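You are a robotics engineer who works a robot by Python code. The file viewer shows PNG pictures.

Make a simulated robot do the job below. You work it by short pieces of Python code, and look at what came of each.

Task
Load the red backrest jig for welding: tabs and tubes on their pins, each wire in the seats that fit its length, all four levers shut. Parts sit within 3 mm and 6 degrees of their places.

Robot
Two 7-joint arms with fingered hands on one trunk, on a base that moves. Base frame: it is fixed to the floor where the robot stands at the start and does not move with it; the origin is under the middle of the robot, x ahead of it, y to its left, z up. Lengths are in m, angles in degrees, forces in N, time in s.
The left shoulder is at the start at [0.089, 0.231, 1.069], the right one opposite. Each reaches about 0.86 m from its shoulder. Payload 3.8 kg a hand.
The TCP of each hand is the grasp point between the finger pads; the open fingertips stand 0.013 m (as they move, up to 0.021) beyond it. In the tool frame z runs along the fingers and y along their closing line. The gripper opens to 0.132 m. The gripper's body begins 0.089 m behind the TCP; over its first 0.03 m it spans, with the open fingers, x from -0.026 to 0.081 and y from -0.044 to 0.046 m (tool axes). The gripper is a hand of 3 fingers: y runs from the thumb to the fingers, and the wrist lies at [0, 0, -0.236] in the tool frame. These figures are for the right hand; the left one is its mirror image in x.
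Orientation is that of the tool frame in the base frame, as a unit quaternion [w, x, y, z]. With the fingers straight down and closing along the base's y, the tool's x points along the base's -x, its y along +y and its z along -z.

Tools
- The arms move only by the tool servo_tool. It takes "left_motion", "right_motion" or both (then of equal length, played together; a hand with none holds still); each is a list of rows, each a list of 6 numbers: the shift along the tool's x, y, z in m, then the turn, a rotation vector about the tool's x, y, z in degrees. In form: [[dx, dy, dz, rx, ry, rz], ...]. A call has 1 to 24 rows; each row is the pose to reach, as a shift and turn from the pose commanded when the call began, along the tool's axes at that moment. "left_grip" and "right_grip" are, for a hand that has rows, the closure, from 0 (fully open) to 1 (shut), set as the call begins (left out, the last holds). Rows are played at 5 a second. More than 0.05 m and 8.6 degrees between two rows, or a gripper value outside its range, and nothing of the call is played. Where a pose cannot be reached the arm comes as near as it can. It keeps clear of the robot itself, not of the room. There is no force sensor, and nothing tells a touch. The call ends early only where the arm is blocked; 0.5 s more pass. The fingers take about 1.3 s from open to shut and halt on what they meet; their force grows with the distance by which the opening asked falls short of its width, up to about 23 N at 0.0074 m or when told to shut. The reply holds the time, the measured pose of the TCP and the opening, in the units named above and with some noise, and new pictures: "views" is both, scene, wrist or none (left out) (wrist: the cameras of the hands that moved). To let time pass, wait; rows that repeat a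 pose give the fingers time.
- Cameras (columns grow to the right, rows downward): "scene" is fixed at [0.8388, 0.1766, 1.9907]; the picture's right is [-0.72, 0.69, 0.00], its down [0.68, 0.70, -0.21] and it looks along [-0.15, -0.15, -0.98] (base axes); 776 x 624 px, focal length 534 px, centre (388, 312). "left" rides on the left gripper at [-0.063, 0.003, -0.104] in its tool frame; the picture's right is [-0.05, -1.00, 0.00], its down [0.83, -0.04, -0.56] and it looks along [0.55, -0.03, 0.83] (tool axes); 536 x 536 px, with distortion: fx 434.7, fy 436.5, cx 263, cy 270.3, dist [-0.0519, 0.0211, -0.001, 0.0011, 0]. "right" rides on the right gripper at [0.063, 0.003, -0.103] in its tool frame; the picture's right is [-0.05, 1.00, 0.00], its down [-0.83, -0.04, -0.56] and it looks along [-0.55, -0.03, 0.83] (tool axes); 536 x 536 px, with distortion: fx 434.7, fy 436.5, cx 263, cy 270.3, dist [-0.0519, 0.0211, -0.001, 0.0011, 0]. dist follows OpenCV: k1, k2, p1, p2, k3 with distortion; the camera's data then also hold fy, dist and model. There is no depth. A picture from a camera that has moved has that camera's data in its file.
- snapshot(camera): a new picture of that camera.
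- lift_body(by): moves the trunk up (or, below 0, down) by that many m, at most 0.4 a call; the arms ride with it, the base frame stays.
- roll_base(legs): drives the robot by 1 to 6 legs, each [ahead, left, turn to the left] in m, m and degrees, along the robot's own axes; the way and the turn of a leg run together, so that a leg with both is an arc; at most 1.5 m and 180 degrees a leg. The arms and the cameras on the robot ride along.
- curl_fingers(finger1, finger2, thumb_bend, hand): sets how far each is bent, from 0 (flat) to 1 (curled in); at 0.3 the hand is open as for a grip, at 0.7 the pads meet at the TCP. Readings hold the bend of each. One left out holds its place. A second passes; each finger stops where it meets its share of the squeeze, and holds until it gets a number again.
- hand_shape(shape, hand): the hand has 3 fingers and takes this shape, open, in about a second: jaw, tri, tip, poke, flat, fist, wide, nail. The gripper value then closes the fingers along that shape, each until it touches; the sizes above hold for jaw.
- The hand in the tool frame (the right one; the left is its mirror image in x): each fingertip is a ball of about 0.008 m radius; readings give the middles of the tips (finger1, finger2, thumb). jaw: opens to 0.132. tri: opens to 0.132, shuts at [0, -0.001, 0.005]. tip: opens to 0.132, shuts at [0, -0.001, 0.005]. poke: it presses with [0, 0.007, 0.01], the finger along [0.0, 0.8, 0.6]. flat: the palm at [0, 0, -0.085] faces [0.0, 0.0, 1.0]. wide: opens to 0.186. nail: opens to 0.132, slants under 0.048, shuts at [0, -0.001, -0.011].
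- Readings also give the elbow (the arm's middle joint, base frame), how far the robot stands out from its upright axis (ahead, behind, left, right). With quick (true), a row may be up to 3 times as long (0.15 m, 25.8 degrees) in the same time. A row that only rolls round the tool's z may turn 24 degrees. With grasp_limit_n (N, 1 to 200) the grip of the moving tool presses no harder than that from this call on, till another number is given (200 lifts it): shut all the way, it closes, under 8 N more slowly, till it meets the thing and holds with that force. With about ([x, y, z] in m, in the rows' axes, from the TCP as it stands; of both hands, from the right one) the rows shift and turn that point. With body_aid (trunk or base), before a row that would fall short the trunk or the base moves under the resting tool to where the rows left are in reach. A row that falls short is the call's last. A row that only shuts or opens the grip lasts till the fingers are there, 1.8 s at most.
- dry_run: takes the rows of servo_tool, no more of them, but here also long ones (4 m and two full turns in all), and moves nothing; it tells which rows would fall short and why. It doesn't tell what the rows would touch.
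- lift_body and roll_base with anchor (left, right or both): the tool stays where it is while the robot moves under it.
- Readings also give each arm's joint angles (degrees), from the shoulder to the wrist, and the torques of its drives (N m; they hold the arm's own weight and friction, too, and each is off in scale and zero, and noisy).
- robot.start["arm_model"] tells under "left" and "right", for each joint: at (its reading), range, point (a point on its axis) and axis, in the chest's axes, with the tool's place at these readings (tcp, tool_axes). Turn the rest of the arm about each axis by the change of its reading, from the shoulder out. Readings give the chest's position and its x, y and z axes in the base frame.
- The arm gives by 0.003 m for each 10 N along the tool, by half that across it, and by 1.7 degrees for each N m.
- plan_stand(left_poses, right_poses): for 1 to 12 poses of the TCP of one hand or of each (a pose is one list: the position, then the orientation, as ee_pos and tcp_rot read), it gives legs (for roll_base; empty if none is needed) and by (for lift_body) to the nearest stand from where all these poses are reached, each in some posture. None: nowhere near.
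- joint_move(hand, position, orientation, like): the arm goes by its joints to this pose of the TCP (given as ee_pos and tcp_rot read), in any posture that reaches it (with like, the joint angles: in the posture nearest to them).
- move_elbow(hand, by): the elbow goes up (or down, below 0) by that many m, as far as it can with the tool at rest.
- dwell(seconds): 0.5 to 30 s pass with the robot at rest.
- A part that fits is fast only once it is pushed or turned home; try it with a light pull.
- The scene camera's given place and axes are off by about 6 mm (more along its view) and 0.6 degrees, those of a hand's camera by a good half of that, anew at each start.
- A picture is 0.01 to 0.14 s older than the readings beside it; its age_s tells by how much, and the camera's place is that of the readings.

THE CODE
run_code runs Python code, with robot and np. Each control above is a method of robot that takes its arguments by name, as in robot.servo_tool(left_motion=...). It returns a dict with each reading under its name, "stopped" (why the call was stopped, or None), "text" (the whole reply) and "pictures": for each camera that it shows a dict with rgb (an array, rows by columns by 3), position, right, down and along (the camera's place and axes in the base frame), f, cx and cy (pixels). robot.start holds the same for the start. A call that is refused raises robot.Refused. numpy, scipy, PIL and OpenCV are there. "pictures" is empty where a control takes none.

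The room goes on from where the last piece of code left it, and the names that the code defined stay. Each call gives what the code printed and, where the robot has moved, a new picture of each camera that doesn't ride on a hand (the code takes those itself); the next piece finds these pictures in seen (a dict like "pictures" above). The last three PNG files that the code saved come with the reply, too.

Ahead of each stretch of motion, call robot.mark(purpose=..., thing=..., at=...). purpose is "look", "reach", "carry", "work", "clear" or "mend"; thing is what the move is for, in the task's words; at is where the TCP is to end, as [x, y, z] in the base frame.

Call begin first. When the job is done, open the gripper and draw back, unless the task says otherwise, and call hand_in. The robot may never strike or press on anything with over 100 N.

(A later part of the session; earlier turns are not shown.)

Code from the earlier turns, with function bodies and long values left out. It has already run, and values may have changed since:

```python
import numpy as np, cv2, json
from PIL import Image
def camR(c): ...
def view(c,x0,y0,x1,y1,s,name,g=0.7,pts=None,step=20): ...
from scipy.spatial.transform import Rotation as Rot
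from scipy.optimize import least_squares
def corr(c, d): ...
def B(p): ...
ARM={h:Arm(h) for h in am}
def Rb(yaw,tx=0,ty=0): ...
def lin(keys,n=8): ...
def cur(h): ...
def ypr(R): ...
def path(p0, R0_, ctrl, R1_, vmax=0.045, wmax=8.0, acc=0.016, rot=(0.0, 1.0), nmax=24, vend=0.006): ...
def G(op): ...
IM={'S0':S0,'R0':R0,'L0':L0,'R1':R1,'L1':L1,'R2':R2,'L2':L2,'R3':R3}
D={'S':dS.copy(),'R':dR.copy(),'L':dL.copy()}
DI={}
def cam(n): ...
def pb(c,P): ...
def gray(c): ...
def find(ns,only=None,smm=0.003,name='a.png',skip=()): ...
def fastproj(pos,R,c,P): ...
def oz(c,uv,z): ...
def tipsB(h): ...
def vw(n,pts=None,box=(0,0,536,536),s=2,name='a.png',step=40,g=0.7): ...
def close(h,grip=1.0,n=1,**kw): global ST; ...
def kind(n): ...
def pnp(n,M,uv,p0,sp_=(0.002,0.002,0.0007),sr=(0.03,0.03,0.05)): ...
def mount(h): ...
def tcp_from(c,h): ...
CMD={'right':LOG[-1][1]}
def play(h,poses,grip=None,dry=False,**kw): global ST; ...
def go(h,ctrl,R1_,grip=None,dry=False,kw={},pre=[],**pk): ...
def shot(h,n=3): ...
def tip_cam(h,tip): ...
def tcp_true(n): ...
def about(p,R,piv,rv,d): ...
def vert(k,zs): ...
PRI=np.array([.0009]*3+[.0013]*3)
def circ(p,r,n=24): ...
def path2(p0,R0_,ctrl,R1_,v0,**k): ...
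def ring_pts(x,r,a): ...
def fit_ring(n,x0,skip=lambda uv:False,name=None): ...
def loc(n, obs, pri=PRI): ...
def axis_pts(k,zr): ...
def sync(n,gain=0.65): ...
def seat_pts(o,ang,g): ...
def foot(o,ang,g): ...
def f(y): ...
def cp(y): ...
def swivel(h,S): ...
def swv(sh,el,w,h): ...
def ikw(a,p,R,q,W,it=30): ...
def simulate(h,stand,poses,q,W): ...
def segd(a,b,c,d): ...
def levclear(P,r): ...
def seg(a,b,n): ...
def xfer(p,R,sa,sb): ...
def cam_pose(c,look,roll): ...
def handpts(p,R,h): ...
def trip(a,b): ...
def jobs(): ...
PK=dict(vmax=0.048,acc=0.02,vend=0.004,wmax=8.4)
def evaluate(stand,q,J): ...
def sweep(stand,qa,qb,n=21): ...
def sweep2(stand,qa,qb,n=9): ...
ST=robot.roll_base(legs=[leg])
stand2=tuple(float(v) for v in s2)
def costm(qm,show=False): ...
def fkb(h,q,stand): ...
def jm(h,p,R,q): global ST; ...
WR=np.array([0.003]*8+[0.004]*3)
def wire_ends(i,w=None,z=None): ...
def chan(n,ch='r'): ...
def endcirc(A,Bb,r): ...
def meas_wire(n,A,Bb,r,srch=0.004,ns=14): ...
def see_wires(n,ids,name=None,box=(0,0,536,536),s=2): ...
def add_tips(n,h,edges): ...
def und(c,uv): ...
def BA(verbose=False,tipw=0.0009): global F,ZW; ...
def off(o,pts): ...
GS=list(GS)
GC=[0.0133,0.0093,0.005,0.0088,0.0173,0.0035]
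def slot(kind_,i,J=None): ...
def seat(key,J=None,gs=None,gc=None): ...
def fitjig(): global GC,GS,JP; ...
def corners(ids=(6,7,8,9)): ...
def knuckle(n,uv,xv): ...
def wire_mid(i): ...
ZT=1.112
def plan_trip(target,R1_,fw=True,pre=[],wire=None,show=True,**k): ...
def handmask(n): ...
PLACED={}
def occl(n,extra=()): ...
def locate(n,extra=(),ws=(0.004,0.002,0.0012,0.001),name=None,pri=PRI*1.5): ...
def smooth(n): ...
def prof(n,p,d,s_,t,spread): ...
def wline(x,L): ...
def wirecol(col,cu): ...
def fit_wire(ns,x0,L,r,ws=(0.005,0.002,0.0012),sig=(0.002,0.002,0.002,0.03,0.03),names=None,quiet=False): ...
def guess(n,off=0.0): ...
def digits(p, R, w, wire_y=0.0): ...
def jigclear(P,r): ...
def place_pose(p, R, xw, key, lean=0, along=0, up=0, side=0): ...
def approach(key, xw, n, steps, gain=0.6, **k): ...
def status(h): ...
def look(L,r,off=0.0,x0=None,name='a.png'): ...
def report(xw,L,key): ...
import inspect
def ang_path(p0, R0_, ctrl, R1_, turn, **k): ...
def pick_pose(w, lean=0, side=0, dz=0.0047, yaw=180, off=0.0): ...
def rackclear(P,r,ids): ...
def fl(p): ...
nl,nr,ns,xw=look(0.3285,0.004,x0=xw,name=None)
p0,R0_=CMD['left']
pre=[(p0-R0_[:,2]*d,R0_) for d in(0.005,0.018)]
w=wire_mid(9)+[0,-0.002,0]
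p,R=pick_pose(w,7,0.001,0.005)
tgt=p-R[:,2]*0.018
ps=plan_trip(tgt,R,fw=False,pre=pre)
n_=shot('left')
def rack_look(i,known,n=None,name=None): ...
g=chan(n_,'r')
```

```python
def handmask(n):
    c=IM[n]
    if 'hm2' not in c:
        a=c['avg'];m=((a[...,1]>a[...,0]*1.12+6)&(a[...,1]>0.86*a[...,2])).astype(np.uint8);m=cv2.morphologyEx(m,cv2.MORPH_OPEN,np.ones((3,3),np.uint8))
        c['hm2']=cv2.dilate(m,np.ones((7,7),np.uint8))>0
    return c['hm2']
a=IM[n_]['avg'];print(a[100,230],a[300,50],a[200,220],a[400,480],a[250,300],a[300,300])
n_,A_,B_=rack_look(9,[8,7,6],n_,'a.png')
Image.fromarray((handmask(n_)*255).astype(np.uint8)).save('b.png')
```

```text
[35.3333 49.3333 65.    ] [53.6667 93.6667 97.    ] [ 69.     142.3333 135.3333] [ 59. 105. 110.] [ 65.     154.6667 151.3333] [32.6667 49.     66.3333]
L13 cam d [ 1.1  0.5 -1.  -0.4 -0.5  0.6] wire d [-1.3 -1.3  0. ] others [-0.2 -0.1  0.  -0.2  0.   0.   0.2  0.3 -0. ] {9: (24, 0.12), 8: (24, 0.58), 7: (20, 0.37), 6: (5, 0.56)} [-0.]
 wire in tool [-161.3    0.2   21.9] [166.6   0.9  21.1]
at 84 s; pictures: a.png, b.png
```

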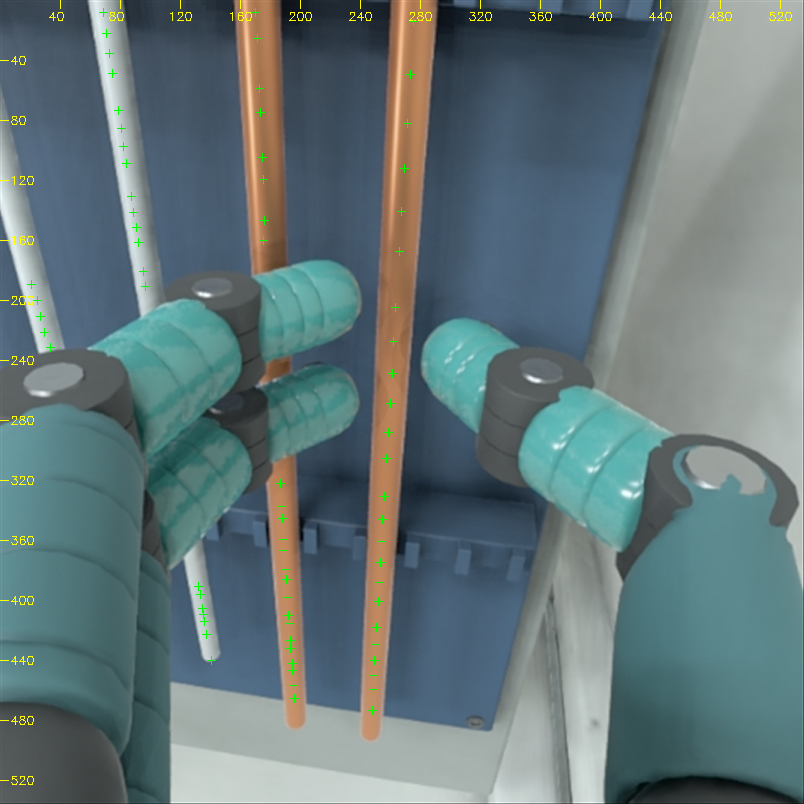

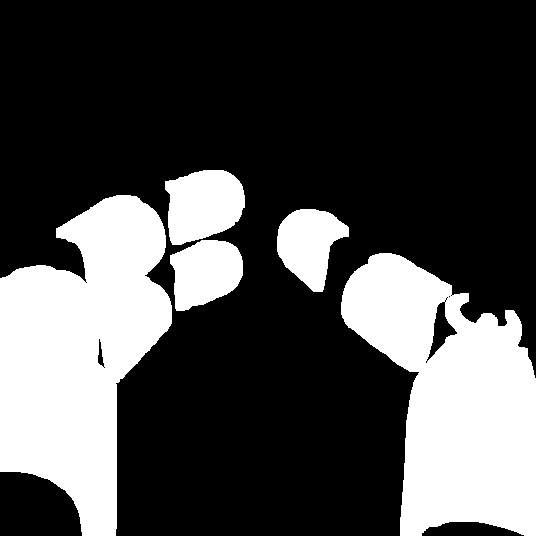

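```python
def slot_pose(key,yaw,lean,off,up=0,dz=0.006,dy=0.0007):
    # wire centre lies at tool (-off,dy,dz); lean>0: wrist toward +v
    c_,ang,h_=slot(*key);r=0.003 if key[0]=='s' else 0.004;t=np.array([np.cos(np.radians(ang)),np.sin(np.radians(ang)),0])
    R=Rot.from_rotvec(-t*lean,degrees=True).as_matrix()@Rb(yaw)
    return c_+[0,0,r+up]-R@[-off,dy,dz],R
key=('c',2);print(slot(*key))
for lean in(10,15,20,25):
    print(lean,[(off,jigclear(*digits(*slot_pose(key,17.43,lean,off),0.013))[0]) for off in(-0.004,0,0.004,0.007,0.01,0.013,0.016,0.02)])
for lean in(15,25):
    p,R=slot_pose(key,17.43,lean,0.01,0.0185)
    p0,R0_=pick_pose((A_+B_)/2,7,0,0.005,off=0.01)
    pre=[(p0+[0,0,d],R0_) for d in(0.006,0.02)]
    ps=pre+path(pre[-1][0],R0_,trip(pre[-1][0],p),R,rot=(0.28,0.85),**PK)
    o=simulate('left',stand2,ps,np.radians(ST['left_joint angles']),np.ones(7))
    print(lean,len(ps),'err',max(x[2] for x in o))
    for x,q in list(zip(o,ps))[::3]+[(o[-1],ps[-1])]: print('  ',x[0].round(0),x[1].round(3),q[0].round(3),ypr(q[1]).round(0))
```

```text
(array([ 0.7016, -0.4981,  0.8665]), np.float64(17.435039521001098), np.float64(0.1660544308494194))
10 [(-0.004, -6.3), (0, -2.7), (0.004, 1.0), (0.007, 0.4), (0.01, -2.5), (0.013, -5.3), (0.016, -8.2), (0.02, -8.2)]
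15 [(-0.004, -6.0), (0, -2.2), (0.004, 1.6), (0.007, 0.3), (0.01, -2.6), (0.013, -5.5), (0.016, -8.2), (0.02, -8.2)]
20 [(-0.004, -5.7), (0, -1.9), (0.004, 1.9), (0.007, 0.3), (0.01, -2.7), (0.013, -5.7), (0.016, -8.2), (0.02, -8.2)]
25 [(-0.004, -5.4), (0, -1.5), (0.004, 2.3), (0.007, 0.2), (0.01, -2.8), (0.013, -5.8), (0.016, -8.2), (0.02, -8.2)]
15 34 err 0.00012649854887182525
   [ 101.  117. -130.   91.  118.  -55.  -98.] [0.425 0.238 1.264] [0.671 0.248 0.865] [  7.   0. 180.]
   [ 104.  124. -119.   94.  112.  -68.  -93.] [0.394 0.243 1.264] [0.672 0.243 0.925] [  7.   0. 180.]
   [ 110.  125. -100.  104.  111.  -88.  -76.] [0.388 0.243 1.268] [0.684 0.168 1.039] [  7.   0. 180.]
   [116. 115. -90. 112. 115. -94. -60.] [0.443 0.228 1.284] [0.696 0.046 1.104] [  7.   1. 173.]
   [119. 104. -87. 117. 117. -91. -67.] [0.496 0.2   1.303] [ 0.7   -0.049  1.123] [  5.   6. 149.]
   [120.  93. -85. 119. 117. -87. -80.] [0.541 0.164 1.318] [ 0.7   -0.126  1.127] [  1.   8. 124.]
   [120.  83. -83. 118. 115. -84. -94.] [0.58  0.12  1.328] [ 0.7   -0.196  1.126] [-4.  9. 99.]
   [ 118.   71.  -80.  114.  112.  -81. -111.] [0.615 0.068 1.33 ] [ 0.699 -0.267  1.121] [-9.  8. 74.]
   [ 117.   59.  -79.  108.  108.  -78. -130.] [0.643 0.006 1.323] [ 0.697 -0.342  1.108] [-12.   6.  50.]
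   [ 115.   44.  -79.   98.  103.  -75. -150.] [ 0.662 -0.075  1.299] [ 0.694 -0.431  1.074] [-15.   2.  26.]
   [ 107.   30.  -85.   89.   93.  -66. -156.] [ 0.67  -0.142  1.235] [ 0.692 -0.495  0.959] [-15.  -0.  17.]
   [ 102.   27.  -89.   86.   88.  -61. -155.] [ 0.67  -0.153  1.2  ] [ 0.692 -0.5    0.895] [-15.  -0.  17.]
   [ 102.   27.  -89.   86.   88.  -61. -155.] [ 0.67  -0.153  1.2  ] [ 0.692 -0.5    0.895] [-15.  -0.  17.]
25 34 err 0.0001491585433491771
   [ 101.  117. -130.   91.  118.  -55.  -98.] [0.425 0.238 1.264] [0.671 0.248 0.865] [  7.   0. 180.]
   [ 104.  124. -119.   94.  112.  -68.  -93.] [0.394 0.243 1.264] [0.672 0.243 0.925] [  7.   0. 180.]
   [ 110.  125. -100.  104.  111.  -88.  -76.] [0.388 0.243 1.268] [0.684 0.168 1.039] [  7.   0. 180.]
   [116. 115. -90. 113. 115. -94. -60.] [0.441 0.228 1.283] [0.696 0.046 1.104] [  7.   2. 173.]
   [119. 105. -87. 119. 115. -90. -66.] [0.489 0.204 1.301] [ 0.7   -0.049  1.123] [  3.   8. 149.]
   [120.  96. -85. 123. 114. -84. -78.] [0.529 0.174 1.316] [ 0.7   -0.126  1.127] [ -2.  12. 124.]
   [120.  86. -83. 123. 111. -78. -91.] [0.566 0.137 1.326] [ 0.7   -0.196  1.126] [-9. 14. 99.]
   [ 119.   76.  -81.  121.  107.  -73. -107.] [0.6   0.093 1.329] [ 0.699 -0.266  1.121] [-16.  12.  74.]
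   [ 117.   65.  -80.  117.  103.  -69. -125.] [0.633 0.037 1.323] [ 0.697 -0.341  1.108] [-21.   8.  49.]
   [ 113.   50.  -80.  107.   97.  -64. -145.] [ 0.66  -0.039  1.3  ] [ 0.694 -0.43   1.074] [-24.   2.  25.]
   [ 105.   36.  -87.   99.   85.  -55. -149.] [ 0.676 -0.107  1.236] [ 0.692 -0.494  0.959] [-25.  -0.  17.]
   [ 100.   32.  -91.   96.   78.  -51. -147.] [ 0.677 -0.119  1.199] [ 0.691 -0.499  0.895] [-25.  -0.  17.]
   [ 100.   32.  -91.   96.   78.  -51. -147.] [ 0.677 -0.119  1.199] [ 0.691 -0.499  0.895] [-25.  -0.  17.]
at 84 s; pictures: none, as the robot has not moved
```

```python
def pick_down(n,A,Bb,lean,side,off,dz=0.005,gain=0.6,grip=None):
    p,R=tcp_true(n);pc,Rc_=CMD['left'];d=Bb-A;yaw=180+np.degrees(np.arctan2(d[1],d[0]))
    pe,Re=pick_pose((A+Bb)/2,lean,side,dz,yaw,off)
    print('lag',((p-pc)*1000).round(1),'move',((pe-p)*1000).round(1),Rot.from_matrix(Re@R.T).as_rotvec(degrees=True).round(2))
    CMD['left']=(pc+gain*(p-pc),(Rot.from_matrix(R@Rc_.T)**gain).as_matrix()@Rc_)
    h=-(p-pe)@Re[:,2]
    ps=[(pe-Re[:,2]*h*f_,Re) for f_ in(0.7,0.3,0.05,0)]
    return play('left',ps,grip)
pick_down(n_,A_,B_,7,0.0008,0.005)
n_,A_,B_=rack_look(9,[8,7,6],None,'a.png')
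```

```text
lag [-2.6  0.1 -1.6] move [  7.6  -1.8 -16.3] [ 0.2  -0.15 -0.11]
left t 85.5 tcp [0.6662 0.2486 0.8577] rpy [   7.26   -0.1  -179.97] open 0.0139 elbow [0.429 0.236 1.268] q [91.4, 116.4, -122.7, 91.9, 120.9, -52.7, -98.6] stopped None
  miss mm [-0.  -0.4 -0.8] 4 rows
L14 tcp by camera [0.6664 0.2479 0.8577] [   7.18   -0.1  -179.85] - cmd [ 0.2 -1.2 -0.8]
L14 cam d [ 1.   0.6 -0.3  0.1  0.4 -0.4] wire d [-0.9 -0.6  0. ] others [-0.2 -0.   0.   0.3 -0.1 -0.   0.   0.   0. ] {9: (24, 0.52), 8: (23, 0.4), 7: (12, 0.27)} [0.1]
 wire in tool [-169.4   -0.1    5. ] [158.5   0.6   4.5]
at 86 s; pictures: scene, a.png
```

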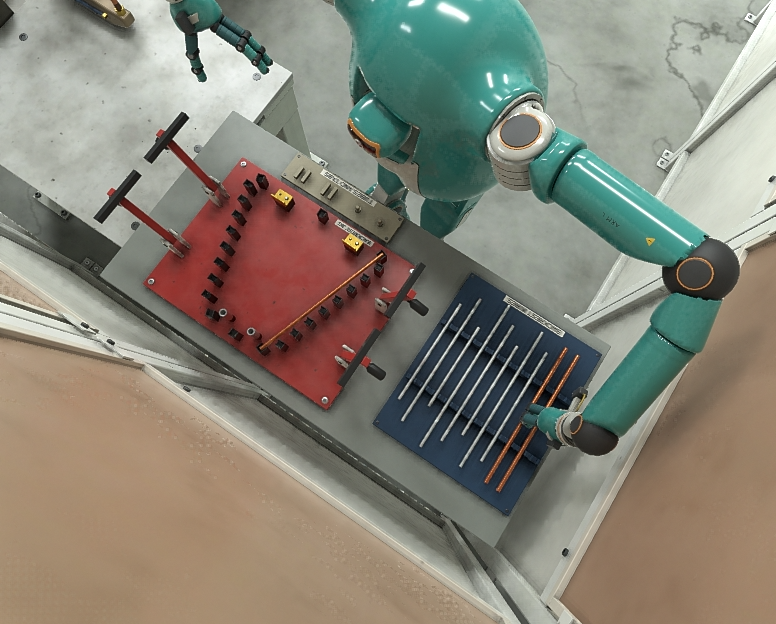

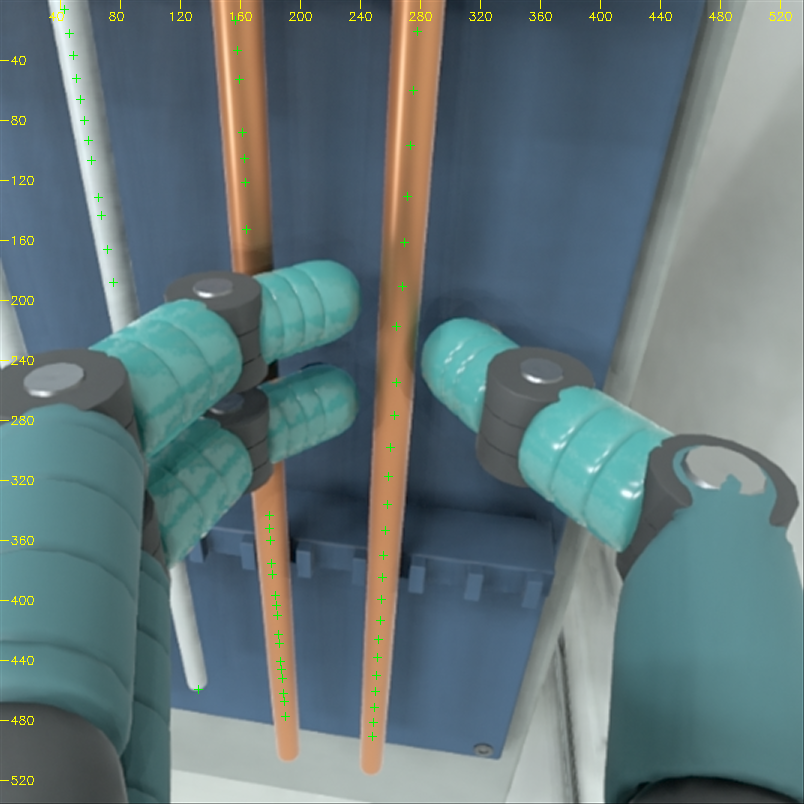

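```python
close('left',G(0.0025),2)
def level(R):
    x=R[:,0];h=np.array([x[0],x[1],0]);h/=np.linalg.norm(h);a=np.cross(x,h);s=np.linalg.norm(a)
    return R if s<1e-9 else Rot.from_rotvec(a/s*np.arcsin(s)).as_matrix()@R
def check(ps,wire=None,q0=None,pr=True):
    o=simulate('left',stand2,ps,np.radians(ST['left_joint angles'] if q0 is None else q0),np.ones(7));Q=np.array([x[0] for x in o]);lim=np.degrees(ARM['left'].lim)
    cl=min(levclear(np.r_[seg(x[4],x[1],5),seg(x[1],x[3],7)],0.056) for x in o);hc=min(levclear(*handpts(p,R,'left')) for p,R in lin(ps,3));wc=1;hd=1;ww=1
    if wire:
        W=np.concatenate([seg(p+R@[-wire[0]-wire[1]/2,0,0.005],p+R@[-wire[0]+wire[1]/2,0,0.005],25) for p,R in lin(ps,3)]);wc=levclear(W,0.004);hd=np.linalg.norm(W-[0.38,-0.32,1.12],axis=1).min()-0.09;ww=0.36-W[:,1].max()
    mg=np.minimum(Q-lim[:,0],lim[:,1]-Q).min();wall=0.36-0.058-max(x[1][1] for x in o);err=max(x[2] for x in o)
    al=[CMD['left']]+list(ps) if q0 is None else list(ps)
    st_=max(np.linalg.norm(a_[0]-b_[0]) for a_,b_ in zip(al[1:],al[:-1]));rt=max(np.degrees(Rot.from_matrix(a_[1].T@b_[1]).magnitude()) for a_,b_ in zip(al[1:],al[:-1]))
    if pr: print(len(ps),'rows err',round(err,4),'arm',round(cl,3),'hand',round(hc,3),'wire',round(wc,3),'head',round(hd,3),'wire-wall',round(ww,3),'wall',round(wall,3),'marg',round(mg),'step',round(st_,4),round(rt,2),'end q',Q[-1].round(0))
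    return o
key=('c',2);p,R=slot_pose(key,17.43,17,0.0054,0.0185);p0,R0_=CMD['left']
pre=[(p0+[0,0,d],R0_) for d in(0.006,0.02)]
for rot in((0.2,0.85),(0.12,0.9)):
    ps=pre+[(a,level(b)) for a,b in path(pre[-1][0],R0_,trip(pre[-1][0],p),R,rot=rot,**PK)]
    o=check(ps,(0.0054,0.3285))
for k,(a,b) in enumerate(ps): print(k,a.round(3),ypr(b).round(0),o[k][0].round(0))
```

```text
left t 86.9 tcp [0.6662 0.2489 0.8577] rpy [   7.26   -0.1  -179.97] open 0.0058 elbow [0.429 0.236 1.268] q [91.5, 116.4, -122.8, 91.9, 120.9, -52.7, -98.6] stopped None
 tips [[-0.0128, 0.0101, 0.0048], [0.0119, 0.0089, 0.005], [-0.0005, -0.0098, 0.0024]]
32 rows err 0.0002 arm 0.049 hand 0.035 wire 0.035 head 0.154 wire-wall 0.112 wall 0.061 marg 16 step 0.0475 8.64 end q [  97.   28.  -83.   88.   82.  -64. -155.]
30 rows err 0.0002 arm 0.052 hand 0.034 wire 0.032 head 0.168 wire-wall 0.112 wall 0.061 marg 16 step 0.0472 8.58 end q [  97.   28.  -84.   88.   82.  -64. -155.]
0 [0.666 0.249 0.865] [   7.   -0. -180.] [  92.  117. -122.   92.  120.  -54.  -98.]
1 [0.666 0.249 0.879] [   7.   -0. -180.] [  93.  119. -120.   93.  118.  -57.  -97.]
2 [0.666 0.249 0.892] [   7.    0. -180.] [  93.  121. -118.   94.  117.  -60.  -96.]
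3 [0.667 0.244 0.925] [   7.    0. -180.] [  95.  123. -113.   95.  115.  -66.  -94.]
4 [0.67  0.227 0.969] [   7.    0. -180.] [  97.  126. -106.   98.  113.  -74.  -89.]
5 [0.675 0.2   1.007] [  7.   0. 178.] [ 99. 126. -99. 101. 112. -81. -85.]
6 [0.681 0.167 1.04 ] [  7.   0. 172.] [101. 125. -94. 104. 113. -87. -84.]
7 [0.687 0.129 1.068] [  6.   0. 164.] [104. 121. -89. 106. 113. -92. -84.]
8 [0.692 0.091 1.087] [  5.   0. 156.] [106. 117. -86. 109. 114. -95. -84.]
9 [0.695 0.055 1.101] [  4.   0. 148.] [108. 113. -83. 111. 115. -97. -85.]
10 [0.697 0.019 1.111] [  3.   0. 139.] [110. 108. -82. 113. 115. -98. -86.]
11 [ 0.699 -0.015  1.118] [  1.   0. 131.] [111. 103. -80. 114. 115. -99. -87.]
12 [ 0.699 -0.048  1.123] [ -0.   0. 123.] [112.  99. -79. 115. 115. -99. -89.]
13 [ 0.7   -0.081  1.126] [ -2.   0. 114.] [113.  94. -78. 116. 114. -98. -92.]
14 [ 0.7   -0.113  1.127] [ -3.   0. 106.] [114.  89. -77. 117. 113. -97. -94.]
15 [ 0.7   -0.145  1.128] [-5.  0. 98.] [115.  84. -76. 118. 112. -96. -98.]
16 [ 0.7   -0.177  1.127] [-7.  0. 89.] [ 115.   80.  -76.  118.  111.  -94. -101.]
17 [ 0.7   -0.209  1.126] [-9.  0. 81.] [ 115.   75.  -75.  117.  109.  -92. -106.]
18 [ 0.7   -0.242  1.123] [-10.   0.  73.] [ 115.   70.  -74.  116.  107.  -91. -110.]
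19 [ 0.699 -0.276  1.119] [-12.   0.  64.] [ 115.   66.  -74.  115.  105.  -89. -115.]
20 [ 0.699 -0.311  1.114] [-13.   0.  56.] [ 114.   61.  -73.  112.  103.  -86. -121.]
21 [ 0.699 -0.347  1.106] [-14.   0.  48.] [ 114.   56.  -73.  109.  101.  -84. -127.]
22 [ 0.698 -0.386  1.096] [-15.   0.  40.] [ 113.   50.  -73.  105.   99.  -82. -134.]
23 [ 0.697 -0.426  1.076] [-16.   0.  31.] [ 111.   44.  -74.  101.   97.  -79. -142.]
24 [ 0.697 -0.46   1.044] [-17.   0.  24.] [ 109.   39.  -75.   96.   94.  -76. -149.]
25 [ 0.696 -0.482  1.002] [-17.   0.  18.] [ 105.   34.  -77.   93.   92.  -72. -155.]
26 [ 0.696 -0.493  0.96 ] [-17.   0.  17.] [ 102.   31.  -80.   91.   88.  -69. -155.]
27 [ 0.696 -0.498  0.927] [-17.   0.  17.] [ 100.   29.  -82.   89.   85.  -66. -155.]
28 [ 0.696 -0.499  0.905] [-17.   0.  17.] [  98.   28.  -83.   88.   83.  -64. -155.]
29 [ 0.696 -0.499  0.895] [-17.   0.  17.] [  97.   28.  -84.   88.   82.  -64. -155.]
at 87 s; pictures: scene
```

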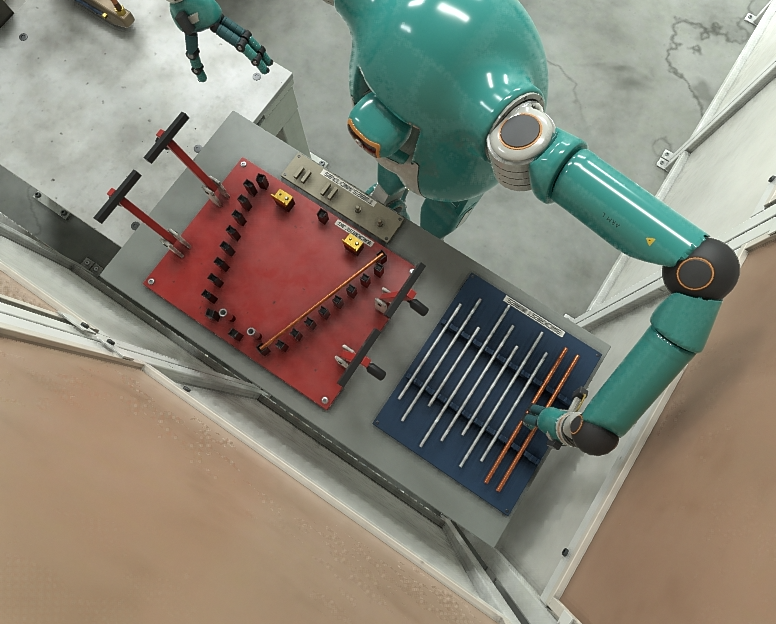

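```python
mid=np.array([0.674,0.205,1.005])
psB=pre+path(pre[-1][0],R0_,[pre[-1][0]+[0,0,0.06],mid],R0_,vmax=0.048,acc=0.02,vend=0.015)
oB=check(psB,(0.0054,0.3285))
ctrl=[[0.69,0.11,1.10],[0.70,-0.05,ZT+0.015],[0.70,-0.30,ZT+0.015],[p[0],p[1],1.06],p]
psC=[(a,level(b)) for a,b in path(mid,R0_,ctrl,R,rot=(0.0,0.9),vmax=0.049,acc=0.024,vend=0.004,wmax=8.3)]
oC=check([psB[-1]]+psC,(0.0054,0.3285),q0=oB[-1][0]);print(len(psC))
robot.mark(purpose='carry',thing='second copper wire to the right seats',at=fl(p-[0,0,0.0185]))
play('left',psB)
n_=shot('left');vw(n_,name='a.png',s=1.5);print(ST['left_fingertips'])
```

```text
7 rows err 0.0002 arm 0.185 hand 0.211 wire 0.253 head 0.462 wire-wall 0.112 wall 0.061 marg 20 step 0.0357 0.0 end q [  99.  127. -100.  101.  113.  -80.  -84.]
26 rows err 0.0002 arm 0.051 hand 0.033 wire 0.035 head 0.178 wire-wall 0.158 wall 0.061 marg 16 step 0.0478 8.42 end q [  97.   28.  -83.   88.   82.  -64. -155.]
25
left t 88.7 tcp [0.6703 0.2057 1.0022] rpy [   6.94    0.15 -179.84] open 0.006 elbow [0.37  0.241 1.278] q [99.1, 126.7, -100.4, 101.1, 112.2, -80.0, -83.9] stopped None
  miss mm [-3.7  0.7 -2.8] 7 rows
L15 tcp by camera [0.6714 0.2055 1.0036] [   6.92    0.1  -179.78] - cmd [-2.6  0.5 -1.4]
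[[-0.0128, 0.0101, 0.0048], [0.0119, 0.0089, 0.005], [-0.0005, -0.0098, 0.0024]]
at 89 s; pictures: scene, a.png
```

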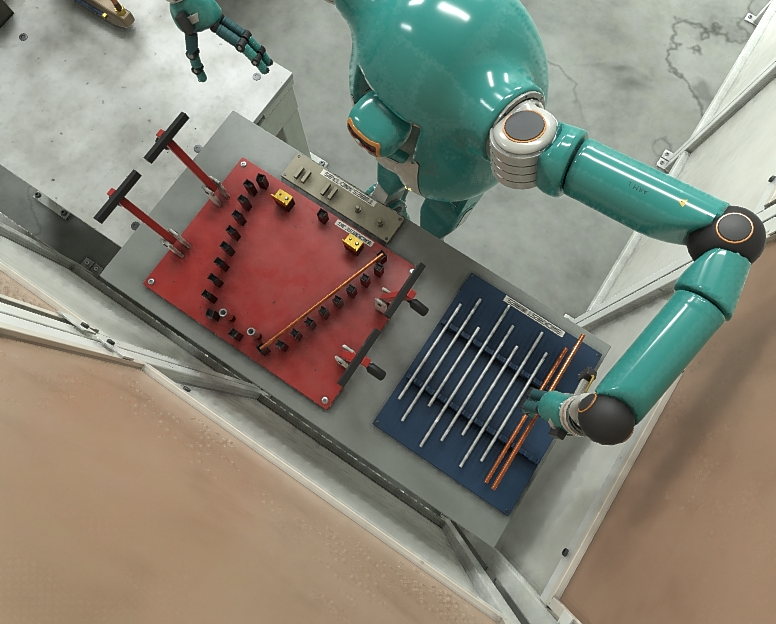

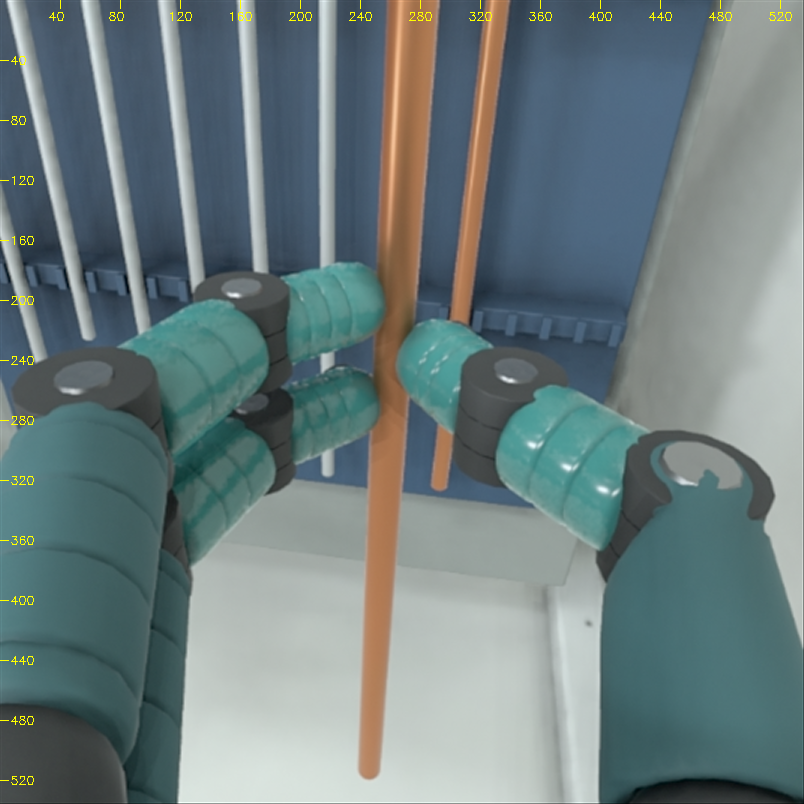

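```python
p,R=slot_pose(key,17.43,17,0.0054,0.022,dz=0.005)
ctrl=[[0.69,0.11,1.10],[0.70,-0.05,ZT+0.015],[0.70,-0.30,ZT+0.015],[p[0],p[1],1.06],p]
psC=[(a,level(b)) for a,b in path(mid,R0_,ctrl,R,rot=(0.0,0.93),vmax=0.049,acc=0.024,vend=0.004,wmax=8.45)]
oC=check(psC,(0.0054,0.3285))
for a,b in psC[-6:]: print(a.round(3),ypr(b).round(1))
print(play('left',psC,dry=True) if len(psC)<=24 else 'long')
```

```text
24 rows err 0.0002 arm 0.053 hand 0.033 wire 0.035 head 0.189 wire-wall 0.167 wall 0.061 marg 16 step 0.0484 8.67 end q [  97.   28.  -83.   88.   82.  -64. -155.]
[ 0.697 -0.452  1.06 ] [-16.1   0.   32.4]
[ 0.697 -0.478  1.02 ] [-16.7   0.   24.9]
[ 0.696 -0.492  0.974] [-16.9   0.   19. ]
[ 0.696 -0.498  0.934] [-17.    0.   17.4]
[ 0.696 -0.499  0.909] [-17.    0.   17.4]
[ 0.696 -0.499  0.897] [-17.    0.   17.4]
every row is in reach
left fingertips at the last pose, as now bent (base frame): [[0.795, -0.325, 0.89], [0.775, -0.337, 0.89], [0.794, -0.346, 0.898]]
at 89 s; pictures: scene
```

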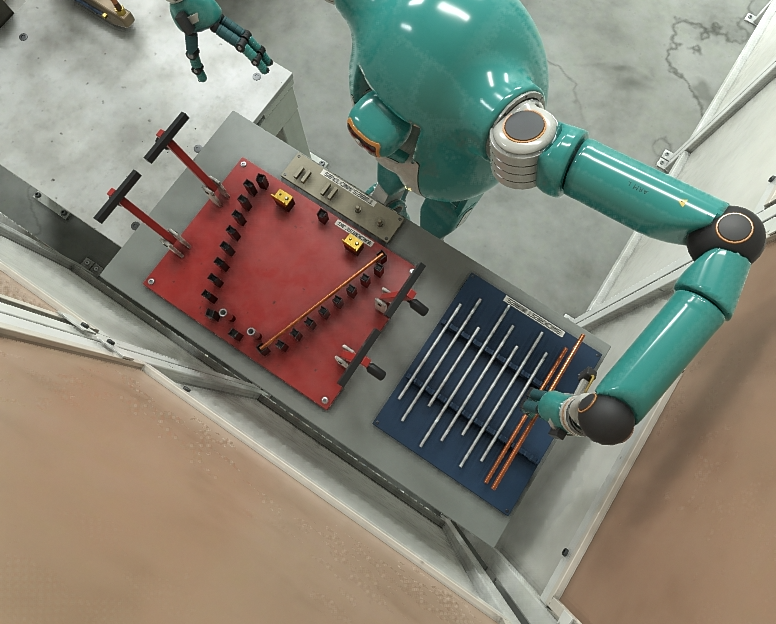

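```python
def pathY(p0,R0_,ctrl,R1_,dyaw=None,**k):
    # yaw, pitch and roll run evenly, so that a held wire stays level
    e0=Rot.from_matrix(R0_).as_euler('ZYX',degrees=True);e1=Rot.from_matrix(R1_).as_euler('ZYX',degrees=True);d=(e1-e0+180)%360-180
    if dyaw is not None: d[0]+=360*round((dyaw-d[0])/360)
    tot=max(np.linalg.norm(d),1e-6);k=dict(k);k['wmax']=k.get('wmax',8.0)*90/tot
    ps=path(p0,np.eye(3),ctrl,Rot.from_euler('z',90,degrees=True).as_matrix(),**k)
    return [(a,Rot.from_euler('ZYX',e0+d*np.degrees(np.arctan2(b[1,0],b[0,0]))/90,degrees=True).as_matrix()) for a,b in ps]
psC=pathY(mid,R0_,ctrl,R,rot=(0.0,0.93),vmax=0.049,acc=0.024,vend=0.004,wmax=8.52)
oC=check(psC,(0.0054,0.3285))
assert len(psC)<=24
play('left',psC)
nl,nr,ns,xw=look(0.3285,0.004,0.0054);report(xw,0.3285,key)
```

```text
24 rows err 0.0002 arm 0.051 hand 0.033 wire 0.035 head 0.19 wire-wall 0.167 wall 0.061 marg 16 step 0.0484 8.43 end q [  97.   28.  -83.   88.   82.  -64. -155.]
left t 93.9 tcp [ 0.6974 -0.4991  0.8966] rpy [-16.9    0.06  17.84] open 0.0059 elbow [ 0.672 -0.14   1.174] q [96.7, 27.5, -82.5, 87.1, 82.2, -64.4, -155.3] stopped None
  miss mm [ 1.2 -0.1 -0.9] 24 rows
L16 tcp by camera [ 0.6954 -0.5006  0.8977] [-16.96   0.17  17.73] - cmd [-0.8 -1.6  0.2]
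locate L16 50 edges rms 0.31 d [ 0.8 -0.8  0.2 -0.   1.3 -3.6] sd [0.4 0.3 0.4 1.7 2.2 2.1] bias 0.06
locate R29 149 edges rms 0.21 d [-1.3 -0.2  0.3  0.4  1.4  0.3] sd [0.7 0.6 0.5 1.1 1.2 1. ] bias 0.24
wire [ 0.7016 -0.5007  0.8917] yaw -162.29 pitch 1.54 dL 0.3 sd [1.5 0.4 0.6] [0.12 0.31] {'L16': (27, -0.04, 0.79), 'R29': (14, 0.01, 0.27), 'S11': (16, 0.03, 0.38)} [('R29', 0, 0.1), ('S11', 0, -0.6), ('S11', 1, -0.4)] dw 0.12
in tool [-169.4    1.2    9.5] [159.    0.3   1.9]
('c', 2) along -0.7 side [-3.3, -1.7] up [25.6, 16.8] mm; end gap 1.8
at 94 s; pictures: scene, a.png
```

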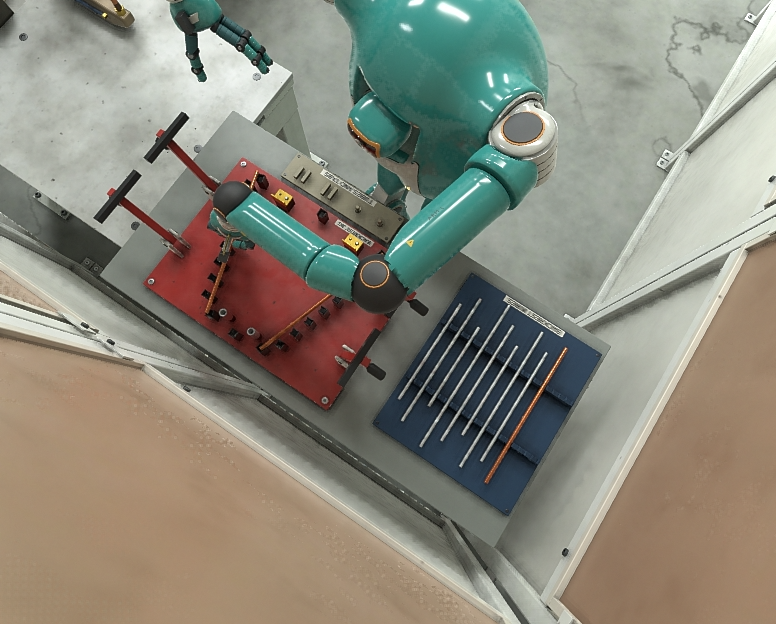

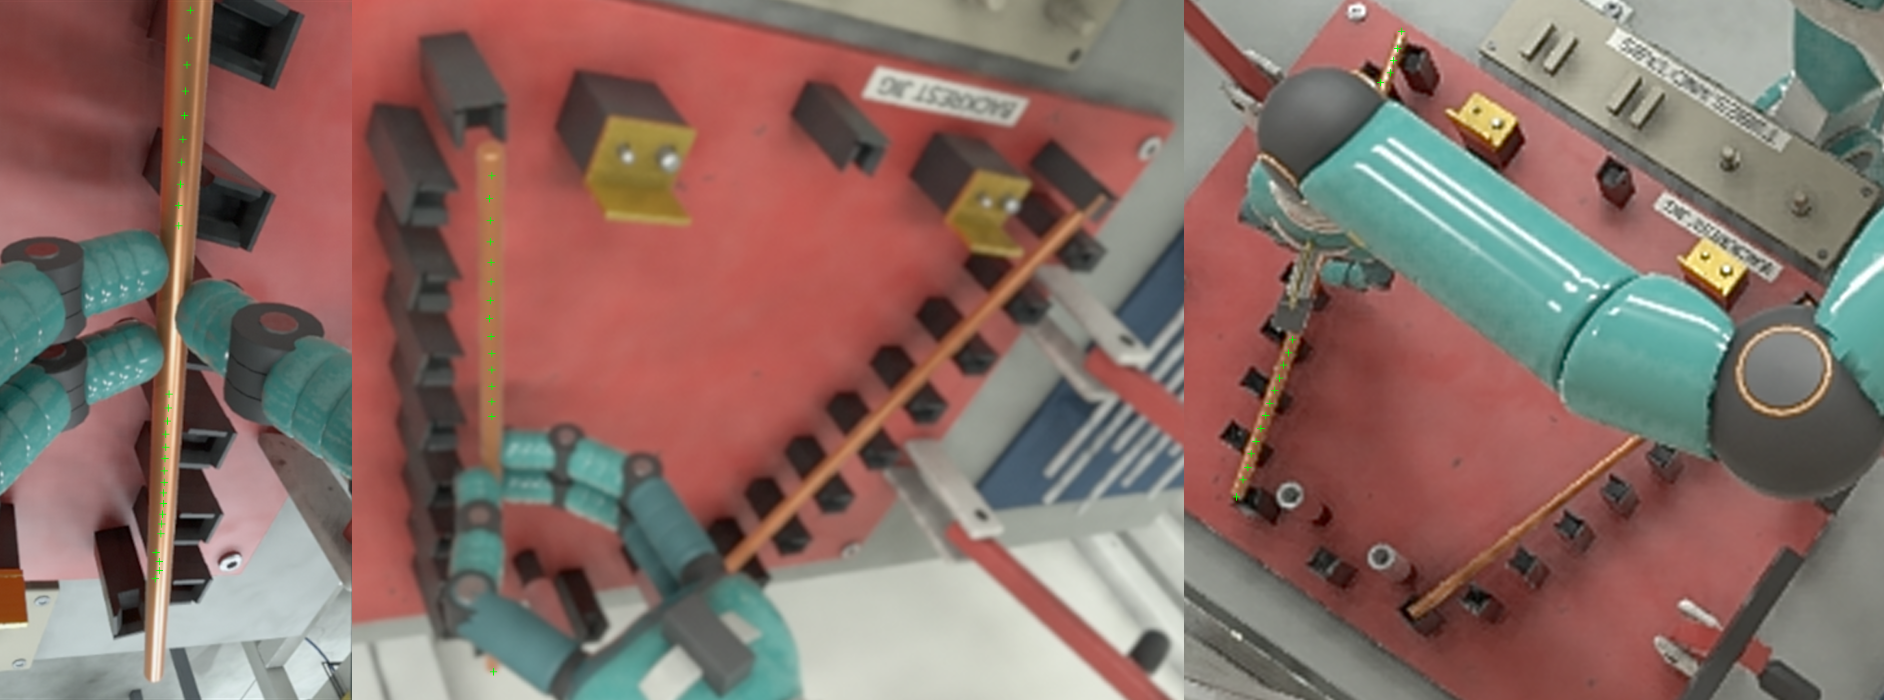

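```python
def endviews(ns_,xw,L,r,name='a.png',hw=22,s=8):
    A,Bb=wline(xw,L);tl=[]
    for n in ns_:
        c=cam(n);H,W=c['rgb'].shape[:2]
        for E,O in((A,Bb),(Bb,A)):
            q=(B(E)-c['position'])@camR(c).T
            if q[2]<0.03 or np.abs(q[:2]/q[2]).max()>0.75: continue
            u=pb(c,E)[0];x0=int(np.clip(u[0]-hw,0,W-2*hw));y0=int(np.clip(u[1]-hw,0,H-2*hw))
            o=view(c,x0,y0,x0+2*hw,y0+2*hw,s,None,pts=pb(c,endcirc(E,O,r))[::2],step=0);tl.append(np.array(o))
    Image.fromarray(np.hstack(tl)).save(name)
xw=fit_wire([nl,nr,ns],xw,0.3285,0.004);report(xw,0.3285,key)
endviews([nl,nr,ns],xw,0.3285,0.004)
```

```text
wire [ 0.7016 -0.5007  0.8917] yaw -162.31 pitch 1.57 dL 0.4 sd [1.4 0.4 0.6] [0.11 0.29] {'L16': (27, -0.0, 0.8), 'R29': (14, 0.02, 0.27), 'S11': (16, 0.04, 0.39)} [('R29', 0, 0.0), ('S11', 0, -0.5), ('S11', 1, -0.5)] dw 0.16
('c', 2) along -0.7 side [-3.3, -1.8] up [25.7, 16.7] mm; end gap 1.8
at 94 s; pictures: a.png
```

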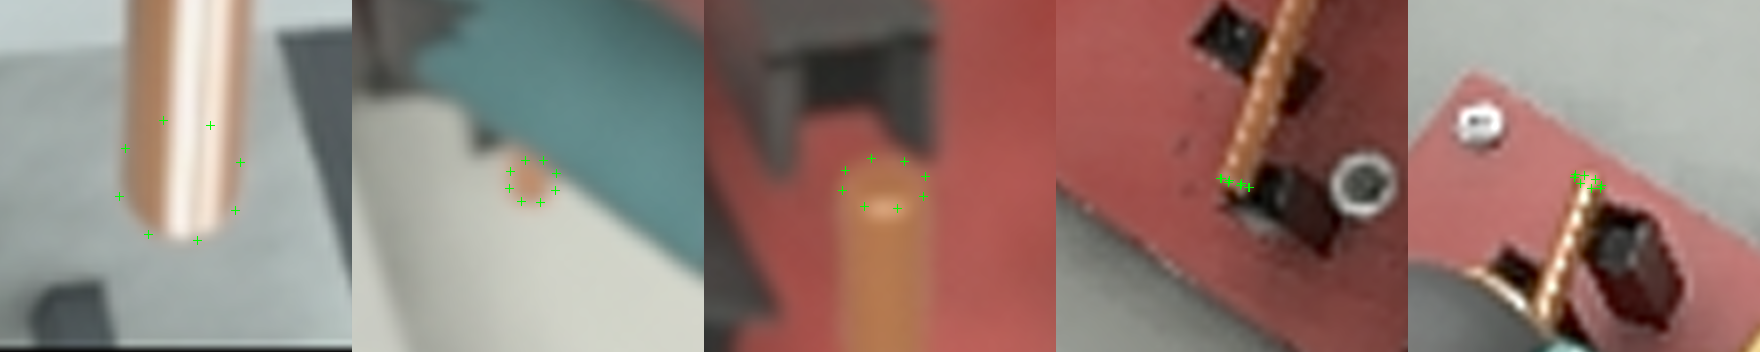

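```python
ps=approach(key,xw,nl,[(0.6,0.019),(1,0.014),(1,0.009),(1,0.004),(1,0.001)])
print([jigclear(*digits(p_,R_,None)) for p_,R_ in ps],jigclear(*digits(*ps[-1],0.013)))
def moved(xw,n,pose):
    p,R=tcp_true(n);A,Bb=[pose[0]+pose[1]@R.T@(e-p) for e in wline(xw,1)];d=Bb-A;return np.r_[(A+Bb)/2,np.arctan2(d[1],d[0]),np.arcsin(d[2])]
x0=moved(xw,nl,ps[-1])
play('left',ps)
nl,nr,ns,xw=look(0.3285,0.004,x0=x0);report(xw,0.3285,key)
endviews([nl,nr,ns],xw,0.3285,0.004,'b.png')
```

```text
lag [ 0.2 -2.5 -0.1] [0.02 0.25 0.5 ] move [ -0.    2.6 -21.2] [ 0.47 -1.5  -0.26]
[(7.7, ('s', 3, -1)), (4.8, ('s', 3, -1)), (2.9, ('s', 3, -1)), (2.4, ('s', 3, -1)), (2.3, ('s', 3, -1))] (2.0, ('s', 3, -1))
left t 95.2 tcp [ 0.6965 -0.4976  0.8783] rpy [-17.01  -1.29  17.45] open 0.0056 elbow [ 0.67  -0.14   1.165] q [95.4, 26.6, -84.0, 87.3, 79.2, -63.4, -154.1] stopped None
  miss mm [0.3 1.2 1.2] 5 rows
L17 tcp by camera [ 0.6958 -0.4986  0.8791] [-17.03  -1.34  17.58] - cmd [-0.3  0.2  2. ]
locate L17 49 edges rms 0.57 d [ 0.9  0.1  1.4 -2.3  0.8 -1.3] sd [0.3 0.4 0.3 2.1 1.8 1.5] bias 0.07
locate R30 138 edges rms 0.17 d [-1.3 -0.1  0.3  0.5  1.6  0.8] sd [0.7 0.6 0.5 1.1 1.3 1.1] bias 0.19
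wire [ 0.7024 -0.4984  0.874 ] yaw -162.46 pitch 1.32 dL -0.8 sd [1.4 0.6 1.2] [0.23 0.67] {'L17': (22, 0.02, 0.25), 'R30': (13, 0.11, 0.58), 'S12': (14, 0.19, 0.35)} [('R30', 1, 0.5), ('S12', 0, 0.7), ('S12', 1, -0.4)] dw -0.19
in tool [-171.3    2.7   11.5] [156.9  -1.1  -2.4]
('c', 2) along 0.7 side [-0.9, -0.2] up [7.3, -0.3] mm; end gap 1.8
at 95 s; pictures: scene, a.png, b.png
```

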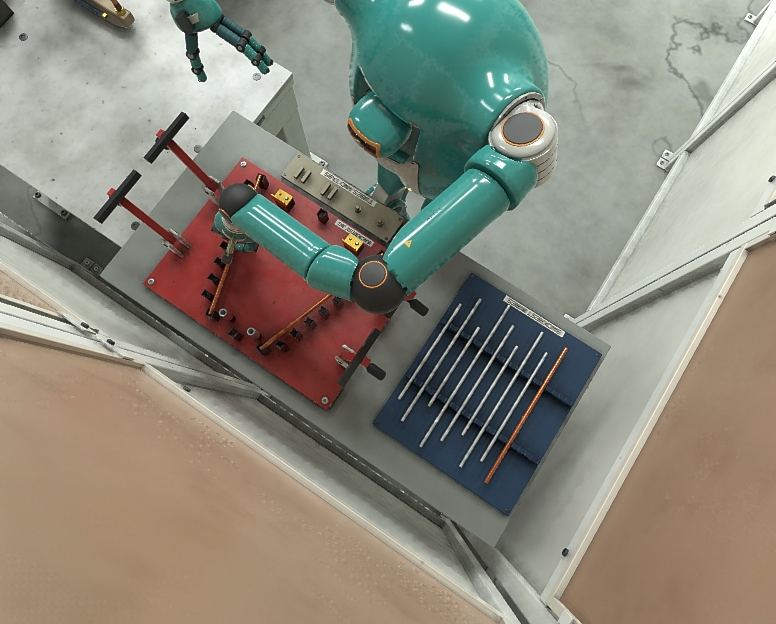

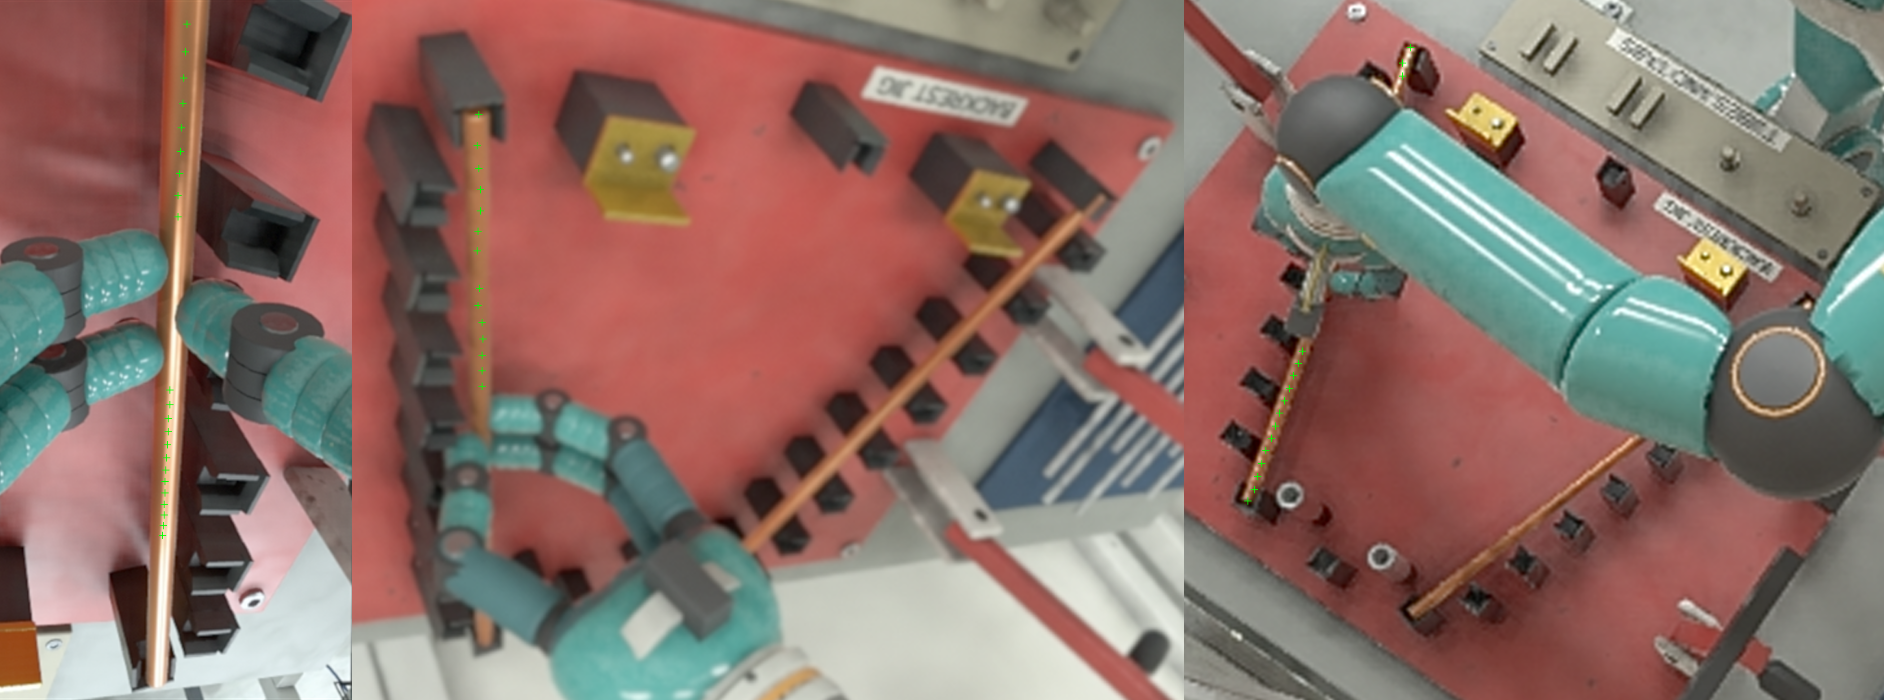

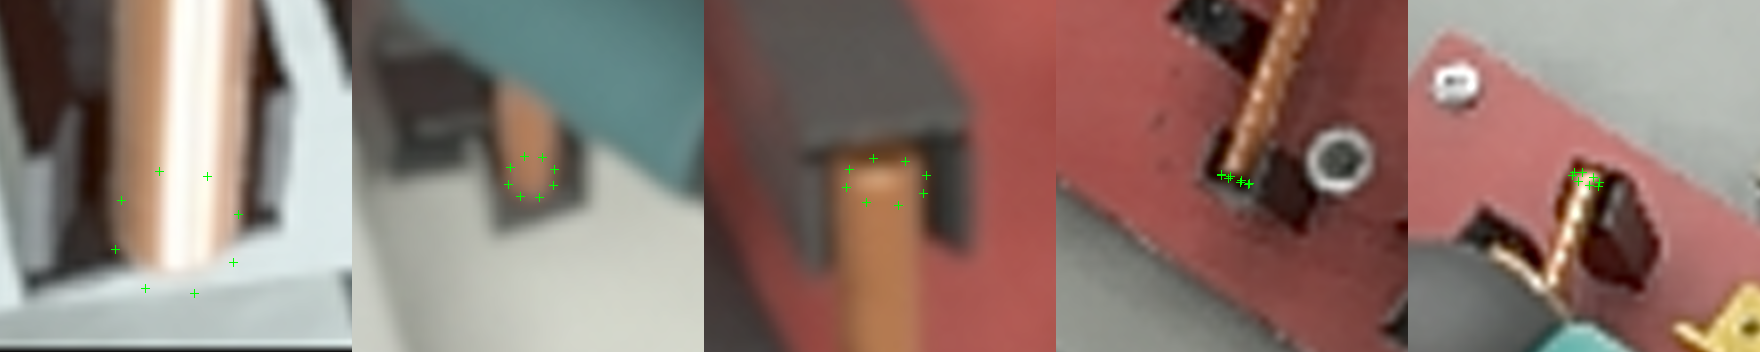

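```python
print(GS,GC)
src=inspect.getsource(fit_wire)
src=src.replace("if not(wp+2<p[0]<W-wp-3 and wp+2<p[1]<H-wp-3) or m[int(p[1]),int(p[0])] or w>0.003: continue","if not(4<p[0]<W-5 and 4<p[1]<H-4) or m[int(p[1]),int(p[0])] or w>0.003: continue")
src=src.replace("g[j]>8 and wirecol(pr[max(0,j-15)],cu)","g[j]>8 and (wirecol(pr[max(0,j-15)],cu) or (n[0]=='L' and pr[max(0,j-15)].min()>170))")
src=src.replace("if j in(js[0],js[-1]) or not wirecol(pr[j],cu): continue","if j in(js[0],js[-1]) or not(wirecol(pr[j],cu) or (n[0]=='L' and (wirecol(pr[j-k//2],cu) or wirecol(pr[j+k//2],cu)))): continue")
src=src.replace("names=None,quiet=False)","names=None,quiet=False,EX=[])").replace("CL=[];EN=[]","CL=[];EN=list(EX)")
import linecache
def redef(src,nm):
    linecache.cache[nm]=(len(src),None,src.splitlines(True),nm);exec(compile(src,nm,'exec'),globals())
redef(src,'fit_wire2')
locate(nl,[(*wline(xw,0.3285),0.004)],name='c.png')
xw=fit_wire([nl,nr,ns],xw,0.3285,0.004);report(xw,0.3285,key)
endviews([nl,nr,ns],xw,0.3285,0.004,'b.png')
o=[]
for n in(nl,nr):
    c=cam(n);P=seat(('c',2,-1))[:12];u=pb(c,P);x0,y0=np.clip(u.mean(0)-30,0,476).astype(int);o.append(np.array(view(c,x0,y0,x0+60,y0+60,12,None,pts=u,step=10)))
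Image.fromarray(np.hstack(o)).save('a.png')
```

```text
[0.0133 0.0062 0.0042 0.0079 0.0145 0.0035] [0.0132 0.0091 0.005  0.0092 0.017  0.0035]
locate L17 44 edges rms 0.61 d [ 0.9  0.   1.3 -3.   0.5 -2.3] sd [0.3 0.4 0.4 2.4 1.8 1.7] bias 0.16
wire [ 0.7024 -0.4983  0.8743] yaw -162.44 pitch 1.25 dL -0.6 sd [1.  0.4 0.9] [0.14 0.38] {'L17': (38, 0.02, 0.25), 'R30': (13, 0.01, 0.59), 'S12': (15, 0.16, 0.36)} [('L17', 1, -0.0), ('R30', 1, 0.4), ('S12', 0, 0.8), ('S12', 1, -0.4)] dw -0.07
('c', 2) along 0.8 side [-0.8, -0.0] up [7.4, 0.2] mm; end gap 1.8
at 95 s; pictures: c.png, b.png, a.png
```

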